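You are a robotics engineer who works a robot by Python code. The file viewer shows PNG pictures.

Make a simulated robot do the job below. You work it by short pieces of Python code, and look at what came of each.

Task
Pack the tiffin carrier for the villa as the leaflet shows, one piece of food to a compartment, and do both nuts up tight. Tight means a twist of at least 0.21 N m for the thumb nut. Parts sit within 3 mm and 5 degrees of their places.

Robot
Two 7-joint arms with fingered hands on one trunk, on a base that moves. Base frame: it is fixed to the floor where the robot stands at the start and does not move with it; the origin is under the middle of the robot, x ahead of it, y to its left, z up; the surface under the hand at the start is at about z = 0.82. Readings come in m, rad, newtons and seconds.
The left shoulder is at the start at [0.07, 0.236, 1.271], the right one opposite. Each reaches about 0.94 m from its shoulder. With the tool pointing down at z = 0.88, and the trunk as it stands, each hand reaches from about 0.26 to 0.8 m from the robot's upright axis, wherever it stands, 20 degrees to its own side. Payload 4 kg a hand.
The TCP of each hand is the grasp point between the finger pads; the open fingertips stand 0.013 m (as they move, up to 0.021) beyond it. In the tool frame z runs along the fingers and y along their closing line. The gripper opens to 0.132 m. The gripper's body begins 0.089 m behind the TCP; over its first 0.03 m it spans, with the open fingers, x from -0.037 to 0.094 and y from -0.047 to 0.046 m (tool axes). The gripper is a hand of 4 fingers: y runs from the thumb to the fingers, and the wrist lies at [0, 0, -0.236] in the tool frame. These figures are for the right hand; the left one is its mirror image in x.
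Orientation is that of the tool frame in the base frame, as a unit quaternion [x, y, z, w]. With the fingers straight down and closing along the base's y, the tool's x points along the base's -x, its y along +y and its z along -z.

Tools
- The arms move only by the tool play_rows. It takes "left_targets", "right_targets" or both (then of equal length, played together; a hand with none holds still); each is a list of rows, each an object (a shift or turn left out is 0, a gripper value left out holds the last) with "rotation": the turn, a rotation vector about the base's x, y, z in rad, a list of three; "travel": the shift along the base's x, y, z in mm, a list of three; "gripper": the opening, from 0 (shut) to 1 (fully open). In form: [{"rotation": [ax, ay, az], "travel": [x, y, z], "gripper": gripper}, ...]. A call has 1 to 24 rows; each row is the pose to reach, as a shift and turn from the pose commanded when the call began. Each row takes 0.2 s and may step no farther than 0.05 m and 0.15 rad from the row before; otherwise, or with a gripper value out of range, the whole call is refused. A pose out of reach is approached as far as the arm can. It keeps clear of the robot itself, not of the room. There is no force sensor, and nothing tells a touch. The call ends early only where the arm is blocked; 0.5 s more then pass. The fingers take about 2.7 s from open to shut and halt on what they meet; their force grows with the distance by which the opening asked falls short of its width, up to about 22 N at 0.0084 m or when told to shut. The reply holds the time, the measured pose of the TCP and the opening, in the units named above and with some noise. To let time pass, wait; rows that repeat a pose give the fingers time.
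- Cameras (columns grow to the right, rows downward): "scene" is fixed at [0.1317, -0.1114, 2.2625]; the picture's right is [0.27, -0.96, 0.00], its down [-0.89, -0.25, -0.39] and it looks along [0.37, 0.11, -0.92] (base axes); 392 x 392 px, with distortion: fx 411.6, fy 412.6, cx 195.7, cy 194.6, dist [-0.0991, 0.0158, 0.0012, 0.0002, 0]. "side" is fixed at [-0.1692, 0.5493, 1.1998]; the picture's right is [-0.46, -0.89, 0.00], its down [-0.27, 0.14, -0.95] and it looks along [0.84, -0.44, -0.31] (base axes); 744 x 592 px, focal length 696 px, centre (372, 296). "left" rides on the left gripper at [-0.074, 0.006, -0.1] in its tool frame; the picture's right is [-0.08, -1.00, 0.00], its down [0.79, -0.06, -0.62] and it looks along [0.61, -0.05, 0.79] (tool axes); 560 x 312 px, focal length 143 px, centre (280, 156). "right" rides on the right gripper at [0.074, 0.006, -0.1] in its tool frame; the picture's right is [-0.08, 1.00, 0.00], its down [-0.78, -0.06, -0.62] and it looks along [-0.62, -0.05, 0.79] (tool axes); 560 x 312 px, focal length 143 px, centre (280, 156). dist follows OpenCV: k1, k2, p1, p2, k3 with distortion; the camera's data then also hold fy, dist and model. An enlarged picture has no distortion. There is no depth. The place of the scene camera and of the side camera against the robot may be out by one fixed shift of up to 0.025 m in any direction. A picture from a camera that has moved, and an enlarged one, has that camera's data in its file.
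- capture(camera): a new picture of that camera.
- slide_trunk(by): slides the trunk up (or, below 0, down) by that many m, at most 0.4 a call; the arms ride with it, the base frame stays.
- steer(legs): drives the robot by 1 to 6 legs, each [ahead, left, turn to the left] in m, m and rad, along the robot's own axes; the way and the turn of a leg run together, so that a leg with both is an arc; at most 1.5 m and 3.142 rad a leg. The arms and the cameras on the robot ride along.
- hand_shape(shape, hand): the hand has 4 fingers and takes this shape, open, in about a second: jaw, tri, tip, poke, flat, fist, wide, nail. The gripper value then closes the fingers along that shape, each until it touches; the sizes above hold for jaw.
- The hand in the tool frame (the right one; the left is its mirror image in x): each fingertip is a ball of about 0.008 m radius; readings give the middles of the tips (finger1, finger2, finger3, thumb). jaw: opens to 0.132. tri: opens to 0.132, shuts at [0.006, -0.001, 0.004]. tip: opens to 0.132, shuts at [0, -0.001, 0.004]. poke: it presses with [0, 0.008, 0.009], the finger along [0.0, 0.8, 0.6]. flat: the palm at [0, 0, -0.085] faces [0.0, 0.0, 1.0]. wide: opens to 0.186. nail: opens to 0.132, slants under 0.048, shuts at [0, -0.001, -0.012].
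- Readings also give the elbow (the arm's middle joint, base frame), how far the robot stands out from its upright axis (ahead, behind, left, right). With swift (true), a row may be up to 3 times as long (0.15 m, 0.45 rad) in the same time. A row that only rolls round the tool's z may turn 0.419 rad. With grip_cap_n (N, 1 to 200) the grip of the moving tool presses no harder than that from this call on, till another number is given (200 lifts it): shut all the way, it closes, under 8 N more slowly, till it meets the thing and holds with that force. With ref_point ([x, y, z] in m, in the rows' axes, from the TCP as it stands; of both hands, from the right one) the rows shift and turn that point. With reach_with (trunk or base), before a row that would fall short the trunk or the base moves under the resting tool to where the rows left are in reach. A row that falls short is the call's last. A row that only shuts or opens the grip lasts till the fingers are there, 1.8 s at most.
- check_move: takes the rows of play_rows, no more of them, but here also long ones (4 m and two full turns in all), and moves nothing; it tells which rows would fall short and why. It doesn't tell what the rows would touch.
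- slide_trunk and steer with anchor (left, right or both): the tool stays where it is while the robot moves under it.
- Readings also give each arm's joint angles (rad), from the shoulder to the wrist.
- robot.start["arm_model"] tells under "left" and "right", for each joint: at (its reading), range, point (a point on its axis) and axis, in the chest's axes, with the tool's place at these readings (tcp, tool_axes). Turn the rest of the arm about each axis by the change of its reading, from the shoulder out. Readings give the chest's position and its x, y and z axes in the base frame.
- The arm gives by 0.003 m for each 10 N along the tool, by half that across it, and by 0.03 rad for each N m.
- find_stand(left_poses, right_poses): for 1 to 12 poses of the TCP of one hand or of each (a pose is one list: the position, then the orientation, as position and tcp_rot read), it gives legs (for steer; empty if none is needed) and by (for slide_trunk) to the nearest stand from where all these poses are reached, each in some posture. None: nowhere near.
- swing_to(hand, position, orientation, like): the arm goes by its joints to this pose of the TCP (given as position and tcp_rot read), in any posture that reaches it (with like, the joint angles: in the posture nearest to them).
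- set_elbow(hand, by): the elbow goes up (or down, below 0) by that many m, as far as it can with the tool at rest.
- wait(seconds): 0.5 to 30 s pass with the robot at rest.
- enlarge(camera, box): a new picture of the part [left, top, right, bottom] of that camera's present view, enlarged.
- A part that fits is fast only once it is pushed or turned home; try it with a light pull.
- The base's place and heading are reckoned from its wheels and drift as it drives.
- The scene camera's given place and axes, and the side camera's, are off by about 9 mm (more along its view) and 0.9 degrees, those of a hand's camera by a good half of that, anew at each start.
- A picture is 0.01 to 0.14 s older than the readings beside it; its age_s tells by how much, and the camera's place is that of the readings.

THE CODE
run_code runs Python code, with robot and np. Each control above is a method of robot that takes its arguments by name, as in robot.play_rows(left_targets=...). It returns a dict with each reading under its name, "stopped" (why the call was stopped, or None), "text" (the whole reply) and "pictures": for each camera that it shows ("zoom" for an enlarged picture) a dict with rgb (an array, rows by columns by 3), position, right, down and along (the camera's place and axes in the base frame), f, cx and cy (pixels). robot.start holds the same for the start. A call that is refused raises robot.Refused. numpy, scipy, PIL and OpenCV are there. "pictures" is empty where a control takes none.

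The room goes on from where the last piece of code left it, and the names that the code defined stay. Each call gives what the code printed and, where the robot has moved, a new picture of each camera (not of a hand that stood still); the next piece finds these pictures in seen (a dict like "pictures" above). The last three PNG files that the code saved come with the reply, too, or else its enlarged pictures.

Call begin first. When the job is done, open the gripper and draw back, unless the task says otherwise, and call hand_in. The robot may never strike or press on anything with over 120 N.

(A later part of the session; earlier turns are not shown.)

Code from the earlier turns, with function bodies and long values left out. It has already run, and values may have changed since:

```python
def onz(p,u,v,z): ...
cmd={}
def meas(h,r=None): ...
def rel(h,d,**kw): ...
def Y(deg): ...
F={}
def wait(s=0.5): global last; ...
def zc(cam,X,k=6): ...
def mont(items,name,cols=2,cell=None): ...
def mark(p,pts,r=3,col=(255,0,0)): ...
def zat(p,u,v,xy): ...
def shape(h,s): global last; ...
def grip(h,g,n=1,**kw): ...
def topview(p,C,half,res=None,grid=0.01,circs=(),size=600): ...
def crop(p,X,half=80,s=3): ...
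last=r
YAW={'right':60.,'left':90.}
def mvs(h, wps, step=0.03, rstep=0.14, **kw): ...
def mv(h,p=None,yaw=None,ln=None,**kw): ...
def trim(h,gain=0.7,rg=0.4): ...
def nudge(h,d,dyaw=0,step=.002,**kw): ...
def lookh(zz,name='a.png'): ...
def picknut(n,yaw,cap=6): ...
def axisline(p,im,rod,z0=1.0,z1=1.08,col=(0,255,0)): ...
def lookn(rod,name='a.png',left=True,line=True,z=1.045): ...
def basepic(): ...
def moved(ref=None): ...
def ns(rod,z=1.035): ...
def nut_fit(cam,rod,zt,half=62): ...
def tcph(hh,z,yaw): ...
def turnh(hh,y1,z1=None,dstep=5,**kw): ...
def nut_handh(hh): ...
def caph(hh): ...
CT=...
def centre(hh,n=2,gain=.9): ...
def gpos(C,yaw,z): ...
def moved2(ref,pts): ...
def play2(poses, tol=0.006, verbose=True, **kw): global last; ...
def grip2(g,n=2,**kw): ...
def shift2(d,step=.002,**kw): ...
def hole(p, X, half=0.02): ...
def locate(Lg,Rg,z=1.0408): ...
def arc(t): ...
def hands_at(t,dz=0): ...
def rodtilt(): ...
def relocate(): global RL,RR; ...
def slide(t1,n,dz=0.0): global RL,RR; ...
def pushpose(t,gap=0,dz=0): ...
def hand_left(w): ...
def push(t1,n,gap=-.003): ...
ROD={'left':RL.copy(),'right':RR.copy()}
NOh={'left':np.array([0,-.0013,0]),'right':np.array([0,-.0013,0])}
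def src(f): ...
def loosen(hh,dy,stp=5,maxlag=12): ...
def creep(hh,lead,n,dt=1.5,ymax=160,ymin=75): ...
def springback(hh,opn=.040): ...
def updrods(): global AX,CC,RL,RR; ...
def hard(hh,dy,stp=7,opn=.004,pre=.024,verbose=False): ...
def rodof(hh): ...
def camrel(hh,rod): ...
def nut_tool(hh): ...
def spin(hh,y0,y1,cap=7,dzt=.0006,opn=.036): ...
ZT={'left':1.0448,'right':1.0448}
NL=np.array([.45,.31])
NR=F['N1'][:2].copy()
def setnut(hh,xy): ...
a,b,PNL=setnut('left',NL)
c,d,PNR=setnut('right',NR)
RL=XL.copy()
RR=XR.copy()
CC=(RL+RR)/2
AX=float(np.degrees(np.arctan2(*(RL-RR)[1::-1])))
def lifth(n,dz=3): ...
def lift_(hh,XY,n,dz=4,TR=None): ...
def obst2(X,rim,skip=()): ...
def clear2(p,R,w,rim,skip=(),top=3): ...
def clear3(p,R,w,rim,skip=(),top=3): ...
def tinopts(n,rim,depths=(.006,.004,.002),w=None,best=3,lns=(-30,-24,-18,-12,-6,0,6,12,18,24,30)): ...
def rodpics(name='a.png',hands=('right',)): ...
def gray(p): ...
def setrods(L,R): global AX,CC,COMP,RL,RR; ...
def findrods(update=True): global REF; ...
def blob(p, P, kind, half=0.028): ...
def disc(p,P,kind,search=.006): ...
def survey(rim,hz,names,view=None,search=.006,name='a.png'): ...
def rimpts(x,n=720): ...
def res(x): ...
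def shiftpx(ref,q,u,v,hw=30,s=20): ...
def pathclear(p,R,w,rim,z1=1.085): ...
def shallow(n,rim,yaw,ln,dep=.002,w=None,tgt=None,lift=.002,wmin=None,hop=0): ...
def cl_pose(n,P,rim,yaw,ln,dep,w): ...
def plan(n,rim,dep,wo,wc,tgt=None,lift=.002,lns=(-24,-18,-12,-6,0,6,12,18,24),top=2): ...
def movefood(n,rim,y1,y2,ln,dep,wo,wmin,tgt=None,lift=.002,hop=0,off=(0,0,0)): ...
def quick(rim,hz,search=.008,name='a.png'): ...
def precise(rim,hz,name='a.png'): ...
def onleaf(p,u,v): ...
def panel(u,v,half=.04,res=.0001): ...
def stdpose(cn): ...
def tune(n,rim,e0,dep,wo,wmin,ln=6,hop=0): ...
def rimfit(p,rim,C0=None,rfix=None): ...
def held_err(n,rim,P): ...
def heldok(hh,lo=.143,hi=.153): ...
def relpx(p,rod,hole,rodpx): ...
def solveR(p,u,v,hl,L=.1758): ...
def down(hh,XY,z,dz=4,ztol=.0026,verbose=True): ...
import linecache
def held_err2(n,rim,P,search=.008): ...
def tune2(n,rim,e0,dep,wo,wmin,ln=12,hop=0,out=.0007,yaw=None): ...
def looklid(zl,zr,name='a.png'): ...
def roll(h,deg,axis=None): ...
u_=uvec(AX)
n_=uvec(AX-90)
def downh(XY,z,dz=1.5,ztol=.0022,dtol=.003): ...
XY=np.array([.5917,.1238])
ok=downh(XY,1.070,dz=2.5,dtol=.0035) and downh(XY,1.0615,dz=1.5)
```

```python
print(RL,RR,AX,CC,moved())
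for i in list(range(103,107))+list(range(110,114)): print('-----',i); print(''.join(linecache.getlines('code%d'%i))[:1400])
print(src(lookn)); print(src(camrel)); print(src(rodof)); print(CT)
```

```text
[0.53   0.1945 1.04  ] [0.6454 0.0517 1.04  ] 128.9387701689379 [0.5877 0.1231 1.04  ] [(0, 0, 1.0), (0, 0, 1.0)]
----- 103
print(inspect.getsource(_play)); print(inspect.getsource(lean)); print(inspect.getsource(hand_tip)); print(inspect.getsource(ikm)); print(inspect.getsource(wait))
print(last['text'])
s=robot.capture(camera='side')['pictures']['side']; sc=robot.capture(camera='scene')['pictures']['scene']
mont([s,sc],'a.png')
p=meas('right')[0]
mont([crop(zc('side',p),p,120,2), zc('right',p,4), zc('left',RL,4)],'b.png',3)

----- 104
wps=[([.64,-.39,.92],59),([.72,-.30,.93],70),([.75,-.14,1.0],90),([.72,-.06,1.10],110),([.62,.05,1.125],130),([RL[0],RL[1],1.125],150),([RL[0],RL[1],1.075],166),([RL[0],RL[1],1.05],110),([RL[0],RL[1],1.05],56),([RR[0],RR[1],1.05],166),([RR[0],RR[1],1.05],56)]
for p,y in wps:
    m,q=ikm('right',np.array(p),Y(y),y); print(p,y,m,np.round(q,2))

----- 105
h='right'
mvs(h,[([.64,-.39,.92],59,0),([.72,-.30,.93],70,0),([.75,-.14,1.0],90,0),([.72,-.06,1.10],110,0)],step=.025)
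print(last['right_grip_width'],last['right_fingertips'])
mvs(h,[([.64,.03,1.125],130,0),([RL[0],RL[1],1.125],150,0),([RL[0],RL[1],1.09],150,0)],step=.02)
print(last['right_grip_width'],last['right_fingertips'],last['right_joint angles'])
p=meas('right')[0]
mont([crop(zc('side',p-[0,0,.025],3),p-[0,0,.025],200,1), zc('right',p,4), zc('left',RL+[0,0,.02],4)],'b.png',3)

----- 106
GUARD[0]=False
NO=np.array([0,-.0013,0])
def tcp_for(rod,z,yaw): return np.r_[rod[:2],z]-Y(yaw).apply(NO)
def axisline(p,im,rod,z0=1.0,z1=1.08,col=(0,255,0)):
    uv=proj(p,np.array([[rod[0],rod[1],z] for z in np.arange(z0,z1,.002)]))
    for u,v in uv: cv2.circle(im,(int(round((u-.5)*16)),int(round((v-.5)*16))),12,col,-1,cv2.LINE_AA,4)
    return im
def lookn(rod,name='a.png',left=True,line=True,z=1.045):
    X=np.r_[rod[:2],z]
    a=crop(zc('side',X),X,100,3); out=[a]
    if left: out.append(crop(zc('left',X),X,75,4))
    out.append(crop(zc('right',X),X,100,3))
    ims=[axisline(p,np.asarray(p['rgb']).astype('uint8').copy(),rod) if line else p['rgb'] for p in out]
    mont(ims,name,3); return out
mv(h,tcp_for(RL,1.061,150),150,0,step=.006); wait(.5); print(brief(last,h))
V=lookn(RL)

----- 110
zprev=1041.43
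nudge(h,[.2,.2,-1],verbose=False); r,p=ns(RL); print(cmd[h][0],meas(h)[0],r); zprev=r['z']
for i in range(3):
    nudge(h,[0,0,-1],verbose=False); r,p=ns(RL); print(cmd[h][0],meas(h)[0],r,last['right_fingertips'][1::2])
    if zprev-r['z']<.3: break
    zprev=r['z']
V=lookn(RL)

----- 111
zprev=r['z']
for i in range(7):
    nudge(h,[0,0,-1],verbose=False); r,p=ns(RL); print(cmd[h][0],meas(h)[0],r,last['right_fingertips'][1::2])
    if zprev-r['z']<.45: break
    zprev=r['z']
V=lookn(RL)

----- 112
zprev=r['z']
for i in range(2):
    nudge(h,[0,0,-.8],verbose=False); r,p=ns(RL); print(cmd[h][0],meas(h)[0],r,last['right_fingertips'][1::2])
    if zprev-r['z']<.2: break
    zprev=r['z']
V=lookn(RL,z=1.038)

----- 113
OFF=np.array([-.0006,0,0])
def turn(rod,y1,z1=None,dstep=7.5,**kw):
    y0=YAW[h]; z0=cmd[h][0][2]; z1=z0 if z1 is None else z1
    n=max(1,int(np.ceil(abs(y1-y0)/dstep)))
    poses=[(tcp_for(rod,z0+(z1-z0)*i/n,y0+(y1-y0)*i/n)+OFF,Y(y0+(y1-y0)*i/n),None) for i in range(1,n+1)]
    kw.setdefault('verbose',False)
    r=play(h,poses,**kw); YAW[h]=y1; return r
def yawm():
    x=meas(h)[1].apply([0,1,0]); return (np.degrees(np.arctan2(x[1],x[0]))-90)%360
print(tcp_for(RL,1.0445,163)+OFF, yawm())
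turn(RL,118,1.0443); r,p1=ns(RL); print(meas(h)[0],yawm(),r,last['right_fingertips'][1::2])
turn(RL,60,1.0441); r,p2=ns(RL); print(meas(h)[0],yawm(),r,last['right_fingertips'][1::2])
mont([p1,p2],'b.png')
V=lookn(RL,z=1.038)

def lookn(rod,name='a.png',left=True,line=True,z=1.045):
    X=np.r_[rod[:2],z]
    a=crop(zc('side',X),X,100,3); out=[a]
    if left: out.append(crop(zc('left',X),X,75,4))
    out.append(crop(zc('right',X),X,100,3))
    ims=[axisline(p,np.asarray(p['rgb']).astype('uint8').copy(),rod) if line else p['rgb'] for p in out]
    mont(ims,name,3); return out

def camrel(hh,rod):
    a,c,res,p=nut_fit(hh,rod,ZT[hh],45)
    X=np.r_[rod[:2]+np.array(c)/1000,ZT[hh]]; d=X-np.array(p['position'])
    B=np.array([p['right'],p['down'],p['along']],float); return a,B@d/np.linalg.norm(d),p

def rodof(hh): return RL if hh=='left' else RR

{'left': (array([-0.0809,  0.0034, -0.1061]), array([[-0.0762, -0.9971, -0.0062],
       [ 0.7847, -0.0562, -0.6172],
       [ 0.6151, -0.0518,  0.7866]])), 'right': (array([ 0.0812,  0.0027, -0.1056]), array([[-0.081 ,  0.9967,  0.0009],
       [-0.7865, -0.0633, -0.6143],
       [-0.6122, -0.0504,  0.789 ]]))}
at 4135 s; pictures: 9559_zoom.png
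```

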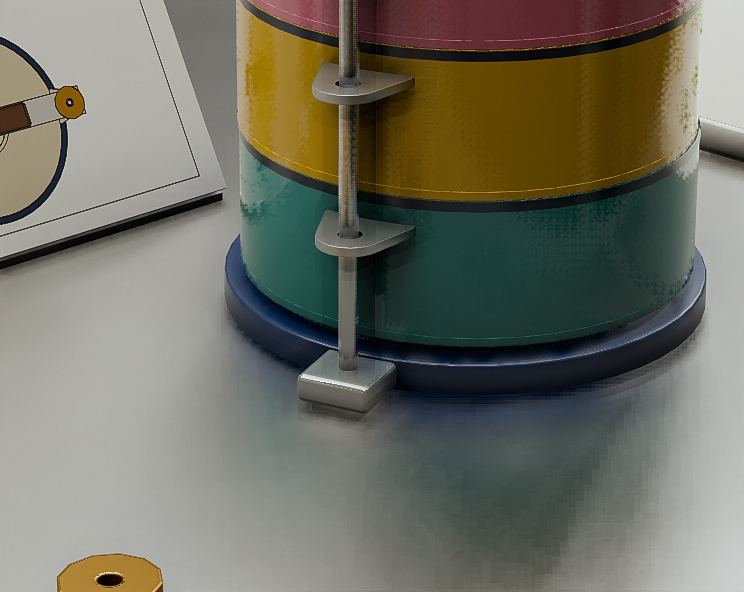

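```python
setrods(np.array([.5410,.1931,1.04]),np.array([.6454,.0517,1.04])); REF=basepic()
mont([mark(crop(zc(c,X),X,50 if c=='side' else 25,4 if c=='side' else 8),[X]) for X in (RL,RR) for c in ('side','scene')],'c.png',4)
mv('left',[.47,.31,1.12],120,0,verbose=False)
shape('left','tip'); grip('left',.042/.132,2,grip_cap_n=5); shape('right','tip'); grip('right',.042/.132,2,grip_cap_n=5)
print(PNL,PNR,last['left_fingertips'])
mvs('left',[([*NL,1.0],None,None),([*NL,.90],None,None)],step=.025); trim('left'); mv('left',[*NL,.87],step=.01); wait(.5)
mvs('right',[([.75,-.14,1.0],90,0),([.72,-.30,.93],70,None),([*NR,.90],59,None)],step=.025); trim('right'); mv('right',[*NR,.87],step=.01); wait(.5)
FL=nut_fit('left',np.r_[NL,0],.8345,45); FR=nut_fit('right',np.r_[NR,0],.8345,45); print(FL[:3],FR[:3])
NLc=np.r_[NL+np.array(FL[1])/1000,.8345]; NRc=np.r_[NR+np.array(FR[1])/1000,.8345]
mont([topview(FL[3],NLc,.02,size=480,grid=.005,circs=[(NLc,.0134),(NLc,.003)]),topview(FR[3],NRc,.02,size=480,grid=.005,circs=[(NRc,.0134),(NRc,.003)])],'a.png')
```

```text
RL [0.541  0.1931] RR [0.6454 0.0517] len 175.76 AX 126.44 CC [0.5932 0.1224] off [-8.1 -1.8]
[0.45   0.31   0.8365] [ 0.6274 -0.4065  0.8365] [[-0.0224, 0.1014, -0.0121], [-0.0001, 0.029, 0.0054], [0.0233, 0.1021, -0.0131], [0.0004, -0.0314, 0.0045]]
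t=4145.9 left p=[0.4516 0.3093 0.8999] rpy=[  0.06  -0.1  120.1 ] w=0.0428 q=[ 1.473  0.431 -2.238  1.388 -0.859  0.026 -0.78 ] stop=None err mm [ 1.6 -0.7 -0.1]
t=4146.9 left p=[0.4488 0.3089 0.8693] rpy=[ -0.1   -0.06 120.1 ] w=0.0428 q=[ 1.384  0.421 -2.19   1.306 -0.857 -0.002 -0.838] stop=None err mm [-1.2 -1.1 -0.7]
t=4151.8 right p=[ 0.6267 -0.4073  0.9003] rpy=[ 0.2  -0.11 59.23] w=0.0422 q=[ 1.222  1.639 -2.265  2.107 -0.586 -0.431 -0.077] stop=None err mm [-0.7 -0.8  0.3]
t=4153.0 right p=[ 0.6278 -0.4066  0.8687] rpy=[ 0.26 -0.01 59.23] w=0.0422 q=[ 1.164  1.538 -2.304  2.026 -0.471 -0.422 -0.066] stop=None err mm [ 0.4 -0.1 -1.3]
(11.6, [1.07, -0.45], 0.021) (17.7, [-1.0, 0.24], 0.017)
at 4153 s; pictures: scene, right, left, side, c.png, a.png
```

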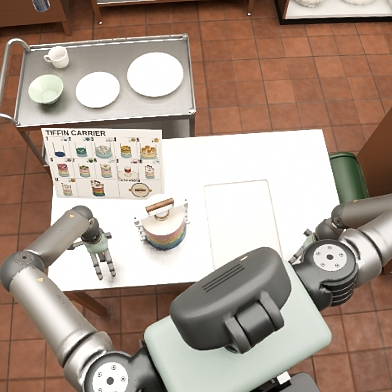

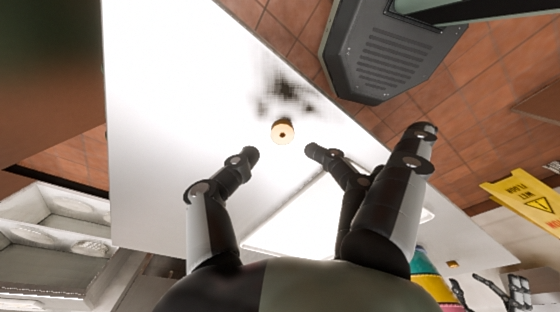

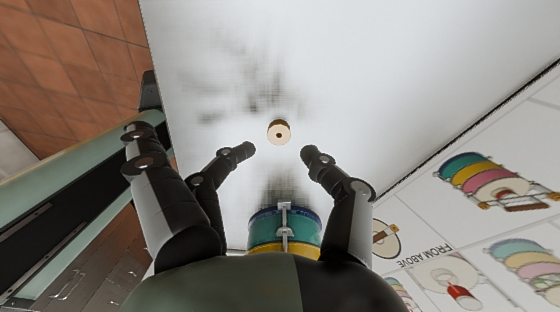

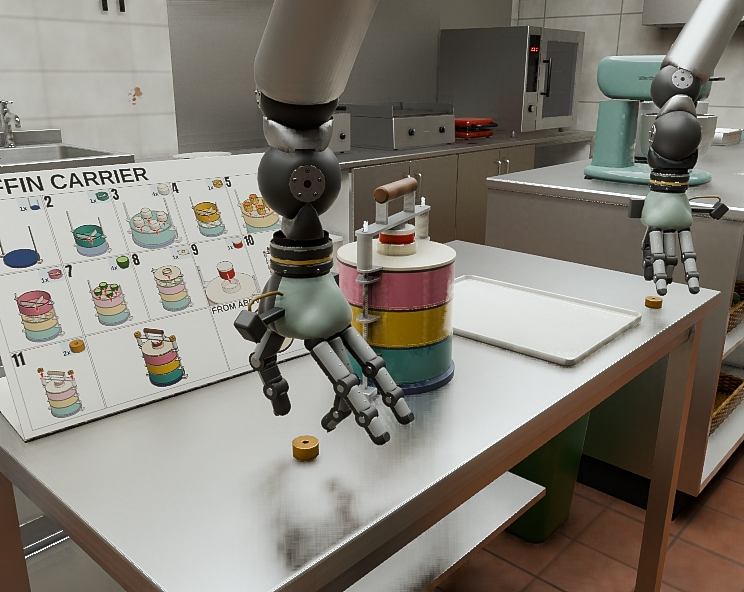

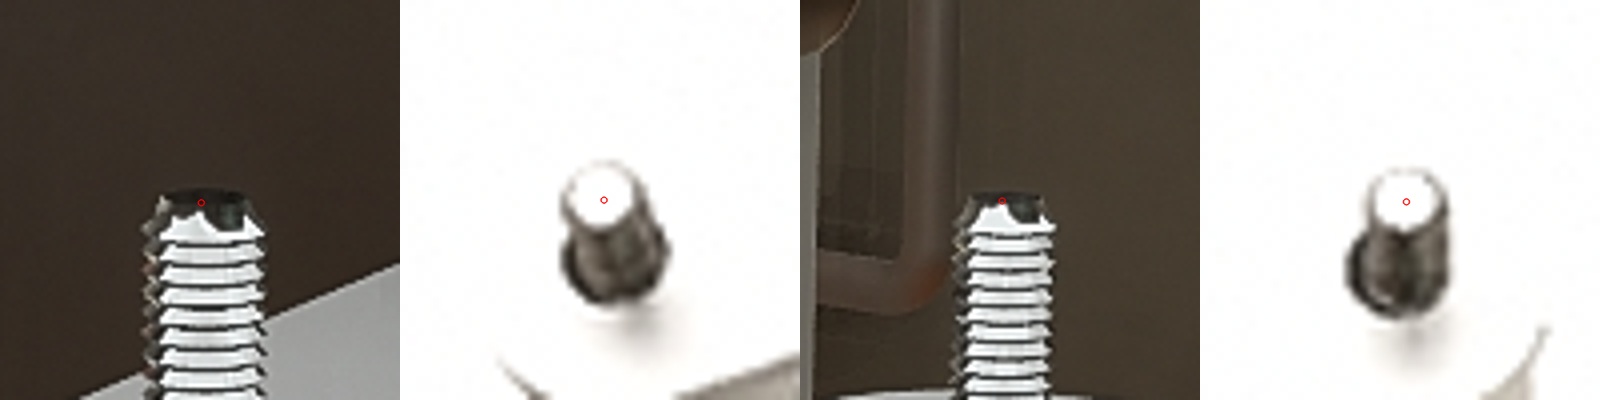

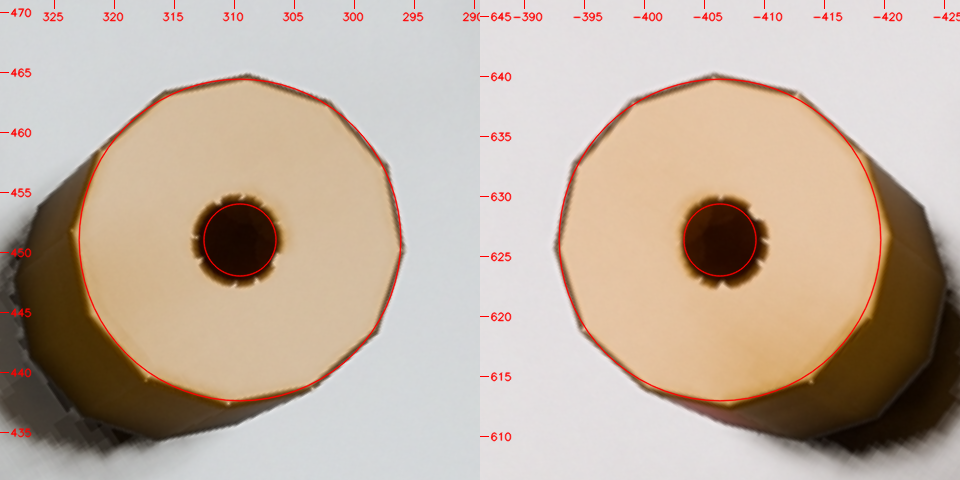

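```python
def picknut2(hh,P,yaw,cap=6):
    R=Y(yaw); p=np.r_[P[:2],.8352]-R.apply([0,-.0013,0])
    mv(hh,p+[0,0,.03],yaw,0,verbose=False)
    trim(hh,.6); mv(hh,p+[0,0,.016],step=.01,verbose=False)
    trim(hh,.6); mv(hh,p+[0,0,.005],step=.005,verbose=False); wait(.5)
    trim(hh,.5); mv(hh,p,step=.002); wait(.5)
    b=zc(hh,P,4)
    grip(hh,.1,4,grip_cap_n=cap); print(last[hh+'_grip_width'],last[hh+'_fingertips'])
    c_=zc(hh,P,4)
    rel(hh,[0,0,.03],step=.006); wait(.5); print(last[hh+'_grip_width'],last[hh+'_fingertips'])
    Q=P+[0,0,.03]; return [b,c_,zc(hh,Q,4)],crop(zc('side',Q),Q,120,2)
pl,sl=picknut2('left',NLc,131.6); pr,sr=picknut2('right',NRc,47.7)
mont(pl+pr,'b.png',3); mont([sl,sr],'a.png')
```

```text
t=4157.9 left p=[0.4497 0.3089 0.8355] rpy=[  0.1    0.05 131.59] w=0.0428 q=[ 1.278  0.387 -2.147  1.169 -0.834 -0.005 -0.717] stop=None err mm [-0.4  0.2  0.3]
0.0227 [[-0.0233, 0.0834, 0.0029], [-0.0002, 0.0192, 0.0047], [0.0229, 0.0809, 0.0033], [0.0003, -0.0203, 0.0027]]
t=4161.8 left p=[0.4499 0.31   0.8673] rpy=[  0.1    0.05 131.59] w=0.0227 q=[ 1.337  0.431 -2.126  1.267 -0.885 -0.023 -0.689] stop=None err mm [-0.2  1.3  2.1]
0.0227 [[-0.0232, 0.08, 0.0031], [-0.0002, 0.0192, 0.0047], [0.0228, 0.0775, 0.0039], [0.0003, -0.0203, 0.0027]]
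t=4166.1 right p=[ 0.6239 -0.4056  0.8345] rpy=[ 0.15  0.06 47.54] w=0.0422 q=[ 0.997  1.443 -2.224  1.946 -0.38  -0.421  0.148] stop=None err mm [-1.5 -0.2 -0.7]
0.0227 [[0.0227, 0.0836, 0.0012], [-0.0005, 0.0176, 0.0054], [-0.0228, 0.0904, -0.0019], [0.0004, -0.0208, 0.0042]]
t=4170.0 right p=[ 0.6251 -0.4053  0.8651] rpy=[ 0.26  0.01 47.44] w=0.0227 q=[ 1.037  1.538 -2.18   2.032 -0.471 -0.433  0.136] stop=None err mm [-0.3  0.1 -0.1]
0.0227 [[0.0237, 0.0777, 0.0037], [-0.0005, 0.0176, 0.0054], [-0.0234, 0.0775, 0.0035], [0.0004, -0.0208, 0.0042]]
at 4170 s; pictures: scene, right, left, side, b.png, a.png
```

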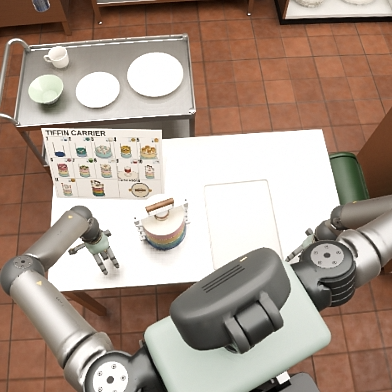

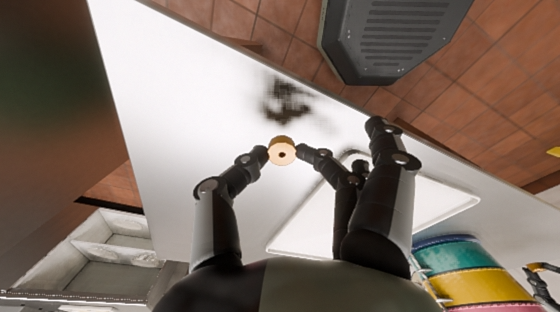

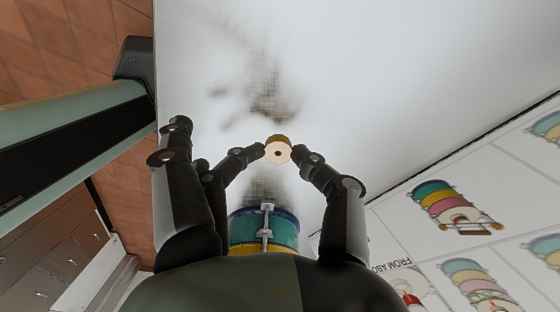

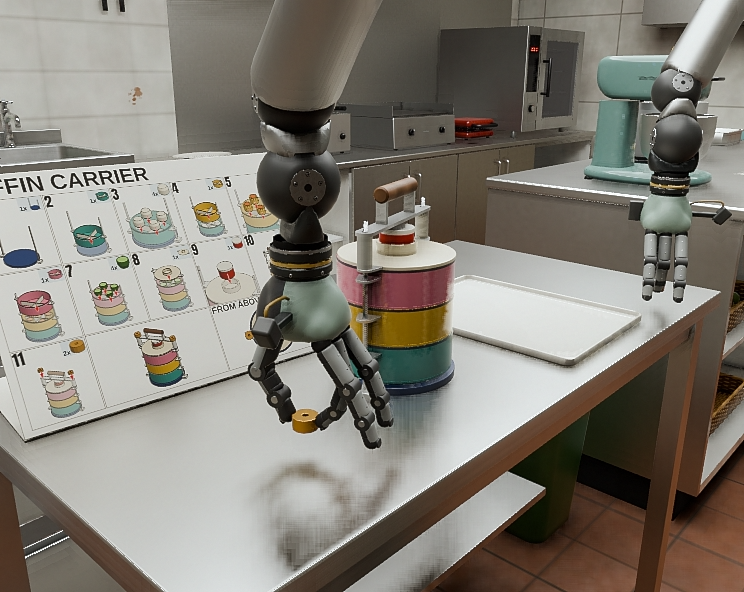

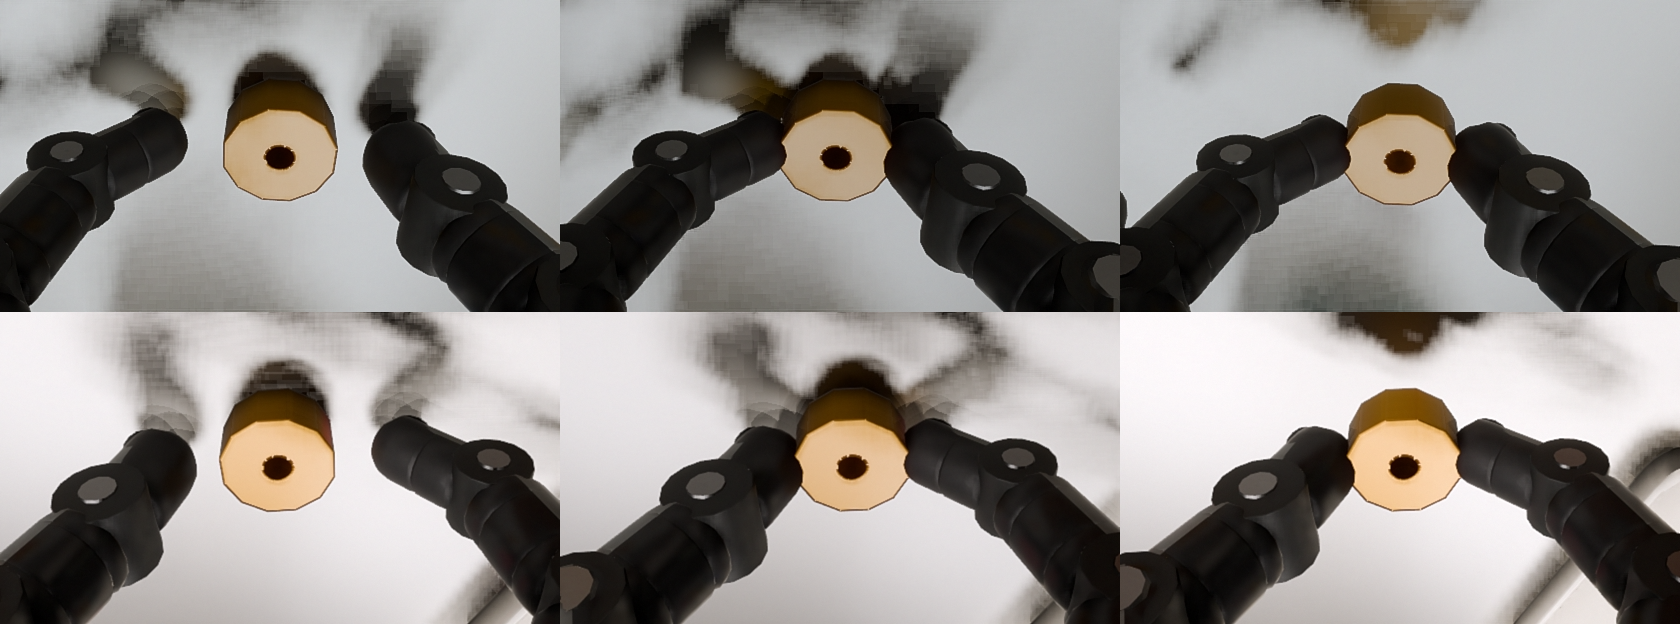

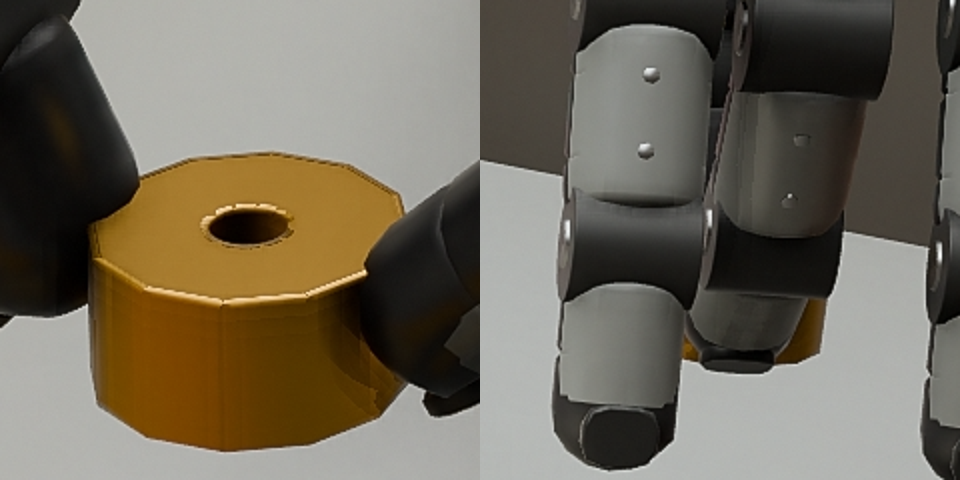

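```python
ROD={'left':RL.copy(),'right':RR.copy()}
mvs('left',[([*NL,1.0],None,None),([.48,.28,1.11],AX-15,None),(tcph('left',1.11,AX-15),None,None)],step=.02,rstep=.1,verbose=False)
mvs('right',[([*NR,.93],None,None),([.72,-.30,.95],70,None),([.75,-.14,1.03],90,None),([.72,-.06,1.11],AX-15,None),(tcph('right',1.11,AX-15),None,None)],step=.022,rstep=.1,verbose=False)
print(last['left_grip_width'],last['right_grip_width'])
for hh in ('left','right'):
    trim(hh); turnh(hh,AX-15,1.095); trim(hh,.5); turnh(hh,AX-15,1.083)
wait(.7); V={}; ims=[]
for hh in ('left','right'):
    X=rodof(hh); V[hh]=crop(zc(hh,X+[0,0,.012],5),X+[0,0,.012],150,2); Xs=X+[0,0,.015]; V['s'+hh]=crop(zc('side',Xs),Xs,150,2)
    ims+=[mark(V[hh],[X,X+[0,0,.0423]]),mark(V['s'+hh],[X,X+[0,0,.0423]])]
    print(hh,meas(hh)[0],cmd[hh][0],nut_fit(hh,X,meas(hh)[0][2]-.0007,45)[:3])
mont(ims,'a.png',2)
```

```text
0.0227 0.0226
left [0.5397 0.1915 1.0846] [0.5398 0.1926 1.083 ] (22.3, [-0.22, -0.5], 0.12)
right [0.6435 0.052  1.0821] [0.6442 0.0512 1.083 ] (19.5, [-2.73, 1.83], 0.023)
at 4188 s; pictures: scene, right, left, side, a.png
```

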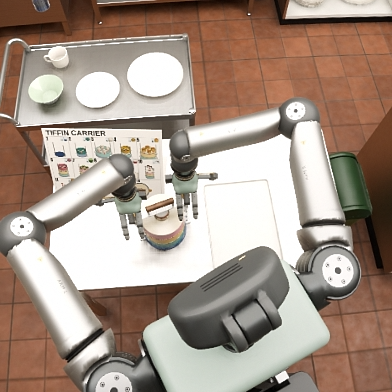

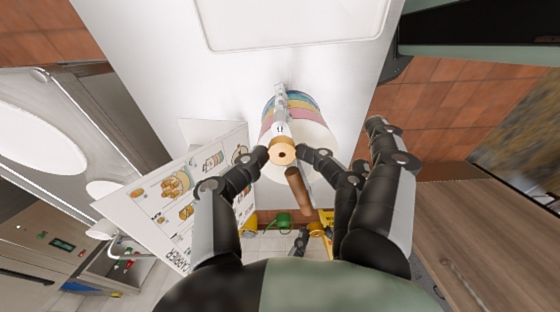

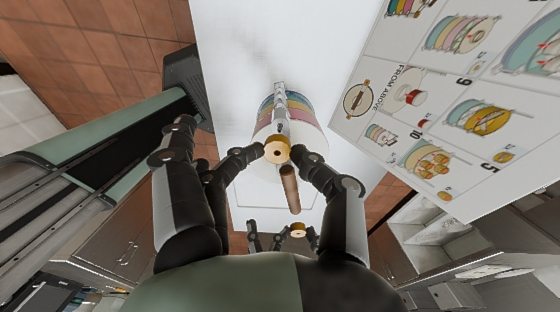

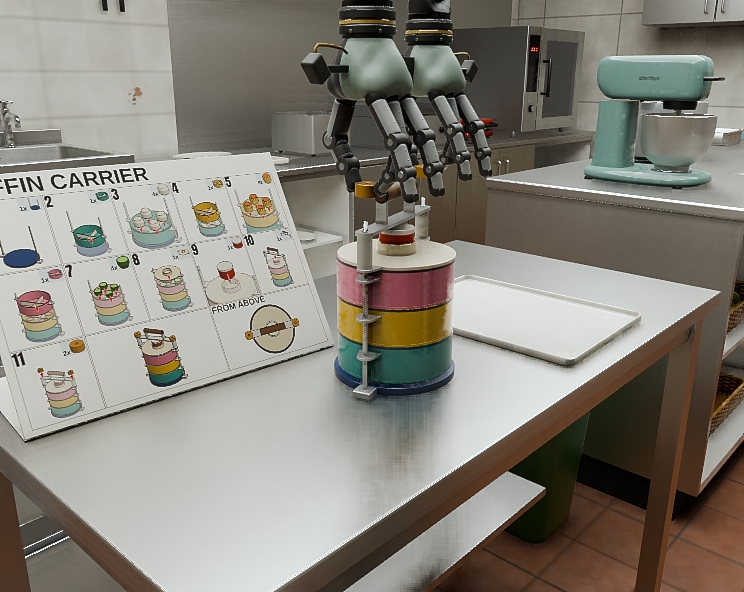

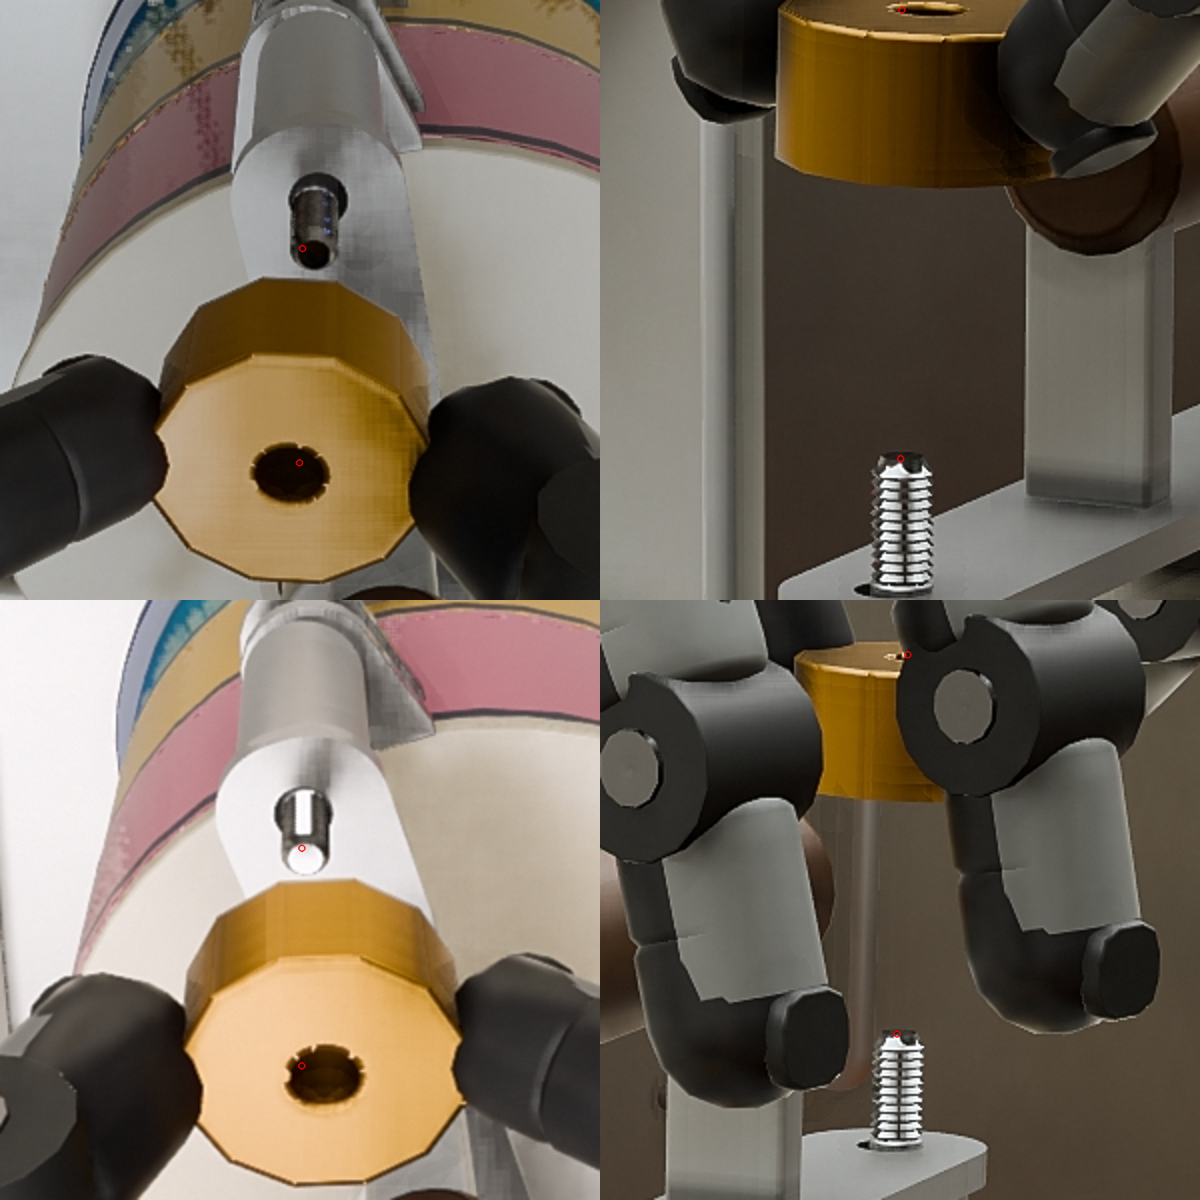

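```python
def noff(hh,npx,rpx,snpx,srpx):
    rod=rodof(hh); p=V[hh]; s=V['s'+hh]
    zn=zat(s,*snpx,rod)[2]-zat(s,*srpx,rod)[2]+1.04
    e=onz(p,*npx,zn)-onz(p,*rpx,1.04)
    d=rod[:2]-np.array(s['position'])[:2]; d/=np.linalg.norm(d); lat=np.array([d[1],-d[0]])
    sl=(zat(s,*snpx,rod)-zat(s,*srpx,rod))[:2]@lat
    print(hh,'zn',round(zn,4),'hand',np.round(e[:2]*1000,2),'-> lat',round(e[:2]@lat*1000,2),'side lat',round(sl*1000,2))
    ty=Y(YAW[hh]).apply([0,1,0])[:2]; tx=Y(YAW[hh]).apply([1,0,0])[:2]
    A=np.array([ty,lat,.5*tx]); b=np.array([e[:2]@ty,sl,.5*e[:2]@tx]); x=np.linalg.lstsq(A,b,rcond=None)[0]; print('   off',np.round(x*1000,2)); return x,zn
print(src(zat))
eL,znL=noff('left',(290,473),(314,254),(330,8),(303,457)); eR,znR=noff('right',(324,474),(305,258),(315,57),(298,434))
XYN={'left':meas('left')[0][:2]-eL,'right':meas('right')[0][:2]-eR}; print(XYN)
```

```text
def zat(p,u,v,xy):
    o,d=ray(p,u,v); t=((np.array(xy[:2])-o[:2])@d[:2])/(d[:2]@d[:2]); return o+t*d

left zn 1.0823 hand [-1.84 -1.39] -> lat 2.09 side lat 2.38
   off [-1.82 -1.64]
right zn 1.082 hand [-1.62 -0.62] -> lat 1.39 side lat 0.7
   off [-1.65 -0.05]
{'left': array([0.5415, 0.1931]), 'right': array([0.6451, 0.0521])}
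at 4188 s; pictures: none, as the robot has not moved
```

```python
nudge('left',[*(-eL*1000),0],verbose=False); nudge('right',[*(-eR*1000),0],verbose=False)
hh='left'; mv(hh,[*cmd[hh][0][:2],1.062],step=.004,verbose=False); wait(.5)
nudge(hh,[*np.clip((XYN[hh]-meas(hh)[0][:2])*400,-.5,.5),-4],step=.001); wait(.6)
def lookn2(hh,z=1.045):
    rod=rodof(hh); X=np.r_[rod[:2],z]; a=crop(zc('side',X),X,100,3); b=crop(zc(hh,X,5),X,150,2)
    return [axisline(p,np.asarray(p['rgb']).astype('uint8').copy(),rod) for p in (a,b)]
print(ns(RL,1.045)[0],meas(hh)[0]); mont(lookn2(hh),'a.png')
```

```text
t=4193.0 left p=[0.5407 0.193  1.0579] rpy=[  0.12   0.22 111.1 ] w=0.0215 q=[ 1.71   0.239 -2.021  1.571 -1.15   0.134 -0.606] stop=None err mm [-0.9 -1.1 -0.1]
{'z': 1043.04, 'x': -0.93, 'w': 24.5, 'top': 1056.0} [0.5402 0.1931 1.0583]
at 4194 s; pictures: scene, left, side, a.png
```

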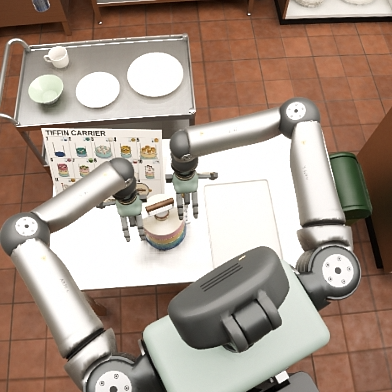

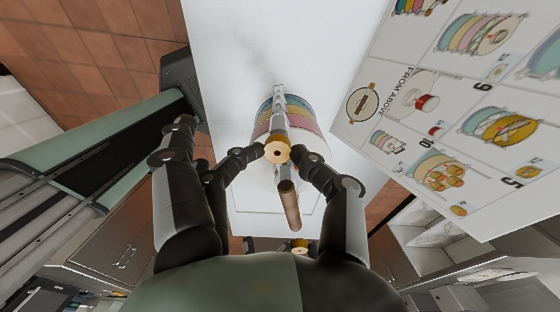

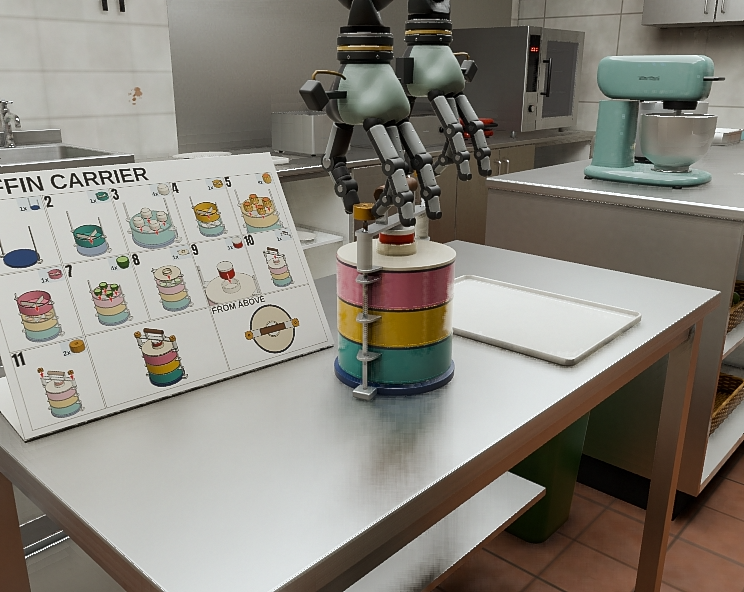

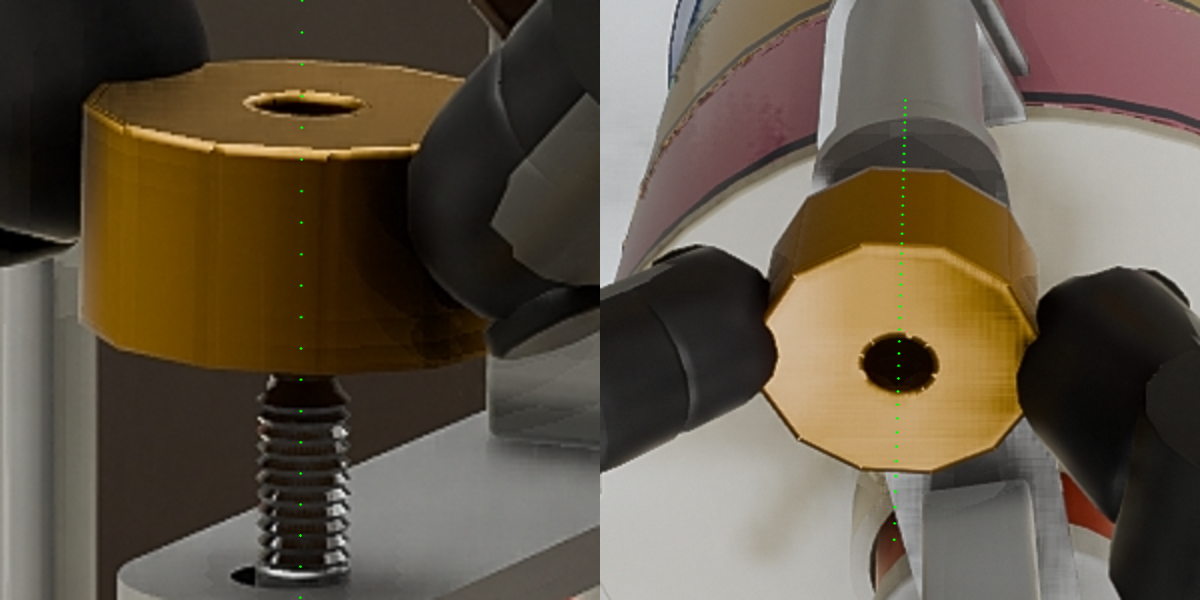

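```python
def nutdown(hh,zmin=1.0450,XY=None):
    rod=rodof(hh); zprev=None; stall=0
    while cmd[hh][0][2]>zmin+1e-6:
        d=np.clip((XY-meas(hh)[0][:2])*200,-.2,.2)
        nudge(hh,[*d,-1],verbose=False); r,p=ns(rod,1.04); mp=meas(hh)[0]; ez=mp[2]-cmd[hh][0][2]
        print(np.round(cmd[hh][0][2],4),mp,r,last[hh+'_grip_width'],moved()[0])
        if r and zprev is not None: stall=stall+1 if zprev-r['z']<.3 else 0
        if r: zprev=r['z']
        if stall>=2 or ez>.003: return False
    return True
ok=nutdown('left',1.0450,np.array([.5408,.1931])); print(ok); mont(lookn2('left',1.038),'a.png')
```

```text
1.057 [0.5399 0.1938 1.0578] {'z': 1042.68, 'x': -1.47, 'w': 24.3, 'top': 1056.0} 0.0215 (0, 0, 1.0)
1.056 [0.541  0.1936 1.0559] {'z': 1041.53, 'x': -1.54, 'w': 23.7, 'top': 1055.994} 0.0215 (0, 0, 1.0)
1.055 [0.5415 0.1932 1.0561] {'z': 1040.5, 'x': -1.31, 'w': 23.7, 'top': 1055.365} 0.0215 (0, 0, 1.0)
1.054 [0.5413 0.193  1.0534] {'z': 1038.99, 'x': -0.92, 'w': 23.2, 'top': 1053.652} 0.0218 (0, 0, 1.0)
1.053 [0.5414 0.1933 1.0533] {'z': 1039.38, 'x': -1.84, 'w': 22.9, 'top': 1053.712} 0.0226 (0, 0, 1.0)
1.052 [0.5405 0.1932 1.0533] {'z': 1038.64, 'x': -1.17, 'w': 23.8, 'top': 1053.238} 0.0227 (0, 0, 1.0)
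1.051 [0.5405 0.1934 1.0525] {'z': 1037.44, 'x': -1.71, 'w': 23.3, 'top': 1052.059} 0.0227 (0, 0, 1.0)
1.05 [0.541  0.193  1.0512] {'z': 1035.74, 'x': -3.67, 'w': 19.7, 'top': 1050.34} 0.0228 (0, 0, 1.0)
1.049 [0.5418 0.1928 1.0492] {'z': 1035.44, 'x': -3.69, 'w': 19.5, 'top': 1049.577} 0.0228 (0, 0, 1.0)
1.048 [0.5424 0.1936 1.0487] {'z': 1034.47, 'x': -3.85, 'w': 19.3, 'top': 1048.667} 0.0228 (0, 0, 1.0)
1.047 [0.54   0.1922 1.047 ] {'z': 1032.82, 'x': -3.17, 'w': 19.7, 'top': 1047.033} 0.0228 (0, 0, 1.0)
1.046 [0.5418 0.1936 1.0453] {'z': 1031.18, 'x': -1.33, 'w': 23.2, 'top': 1045.522} 0.0228 (0, 0, 1.0)
1.045 [0.5418 0.1936 1.0453] {'z': 1031.09, 'x': -1.31, 'w': 23.1, 'top': 1045.396} 0.0228 (0, 0, 1.0)
True
at 4200 s; pictures: scene, left, side, a.png
```

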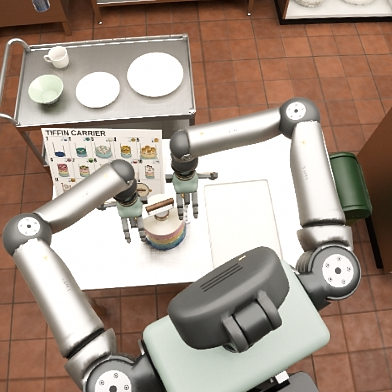

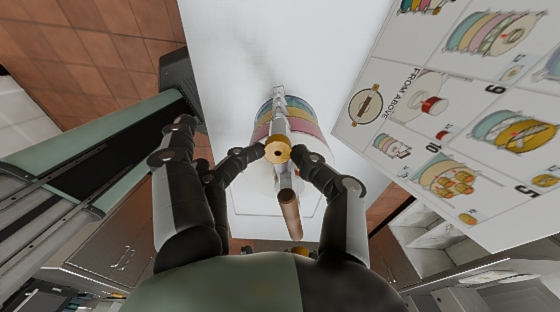

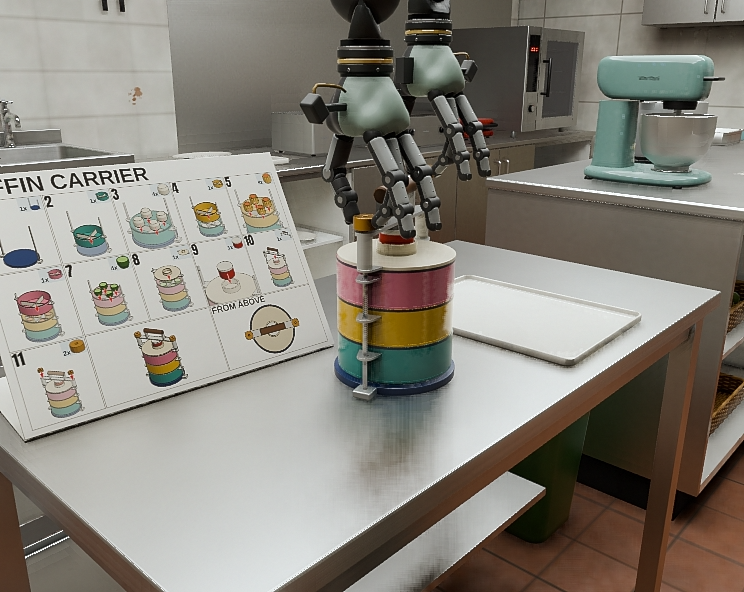

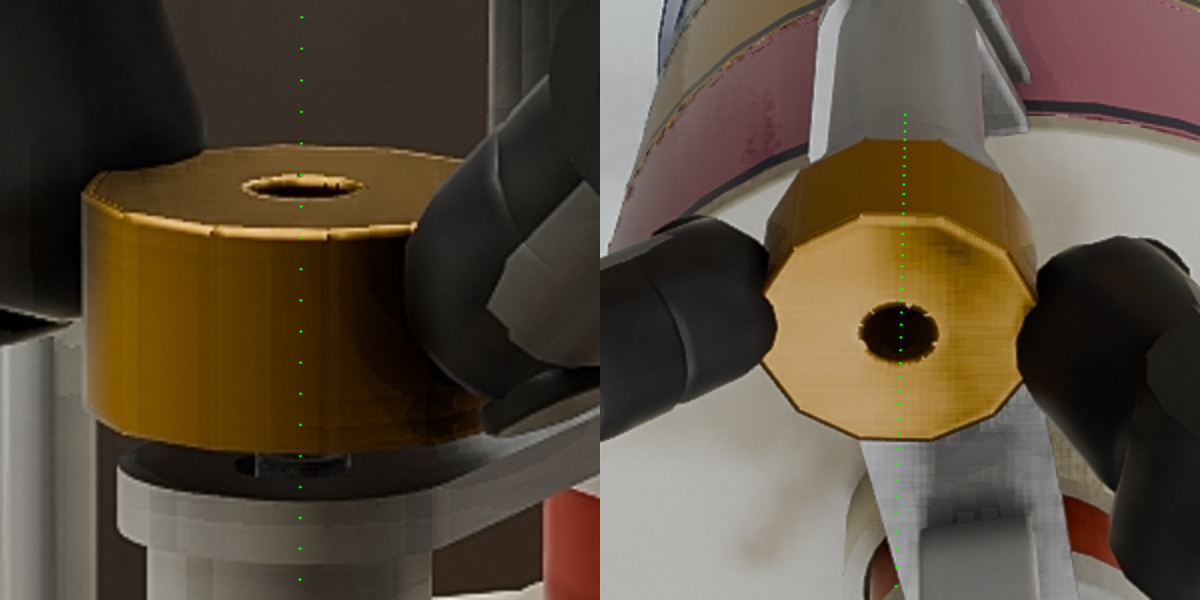

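```python
hh='left'; ROD[hh]=np.r_[cmd[hh][0][:2]+Y(YAW[hh]).apply(NOh[hh])[:2],1.04]; print(ROD[hh])
turnh(hh,YAW[hh],1.0443); turnh(hh,AX-37,1.0442,dstep=5); wait(.5); print(ns(RL,1.04)[0],moved())
grip(hh,.036/.132,1); wait(.5); print(ns(RL,1.04)[0])
ZT[hh]=1.0447; turnh(hh,YAW[hh],ZT[hh]+.0006); wait(.5); centre(hh,2)
for k in range(4):
    spin(hh,AX+37,AX-37,cap=5,dzt=.0002); print(ns(RL,1.04)[0])
    m_=moved(); assert max(abs(m_[0][0]),abs(m_[0][1]))<3
turnh(hh,AX,dstep=8.4); wait(.5); print(ns(RL,1.04)[0]); mont(lookn2('left',1.038),'a.png')
```

```text
[0.5424 0.1943 1.04  ]
{'z': 1031.09, 'x': -5.54, 'w': 14.8, 'top': 1044.942} [(0, 0, 0.99), (0, 0, 1.0)]
{'z': 1031.05, 'x': -4.67, 'w': 16.6, 'top': 1045.348}
left nut in tool [ 0.4 -1.5  0.1] angle 3.7
left w 0.0246 slip mod30 1.1 nut in tool [-1.5 -1.5] [ 0.3 -1.7] ZT 1.04449 [(0, 0, 0.99), (0, 0, 1.0)]
{'z': 1030.83, 'x': -4.7, 'w': 16.3, 'top': 1045.108}
left w 0.022 slip mod30 -13.9 nut in tool [-1.1 -1.7] [ 0.7 -1.6] ZT 1.04429 [(0, 0, 0.99), (0, 0, 1.0)]
{'z': 1030.66, 'x': -4.64, 'w': 16.4, 'top': 1044.92}
left w 0.0207 slip mod30 0.2 nut in tool [-0.4 -1.5] [ 1.3 -1.8] ZT 1.04408 [(0, 0, 0.99), (0, 0, 1.0)]
{'z': 1030.5, 'x': -5.01, 'w': 16.0, 'top': 1044.737}
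left w 0.0251 slip mod30 13.4 nut in tool [-0.6 -1.8] [ 0.5 -2. ] ZT 1.04388 [(0, 0, 0.99), (0, 0, 1.0)]
{'z': 1030.3, 'x': -4.44, 'w': 16.9, 'top': 1044.594}
{'z': 1030.28, 'x': 0.27, 'w': 26.5, 'top': 1044.607}
at 4241 s; pictures: scene, left, side, a.png
```

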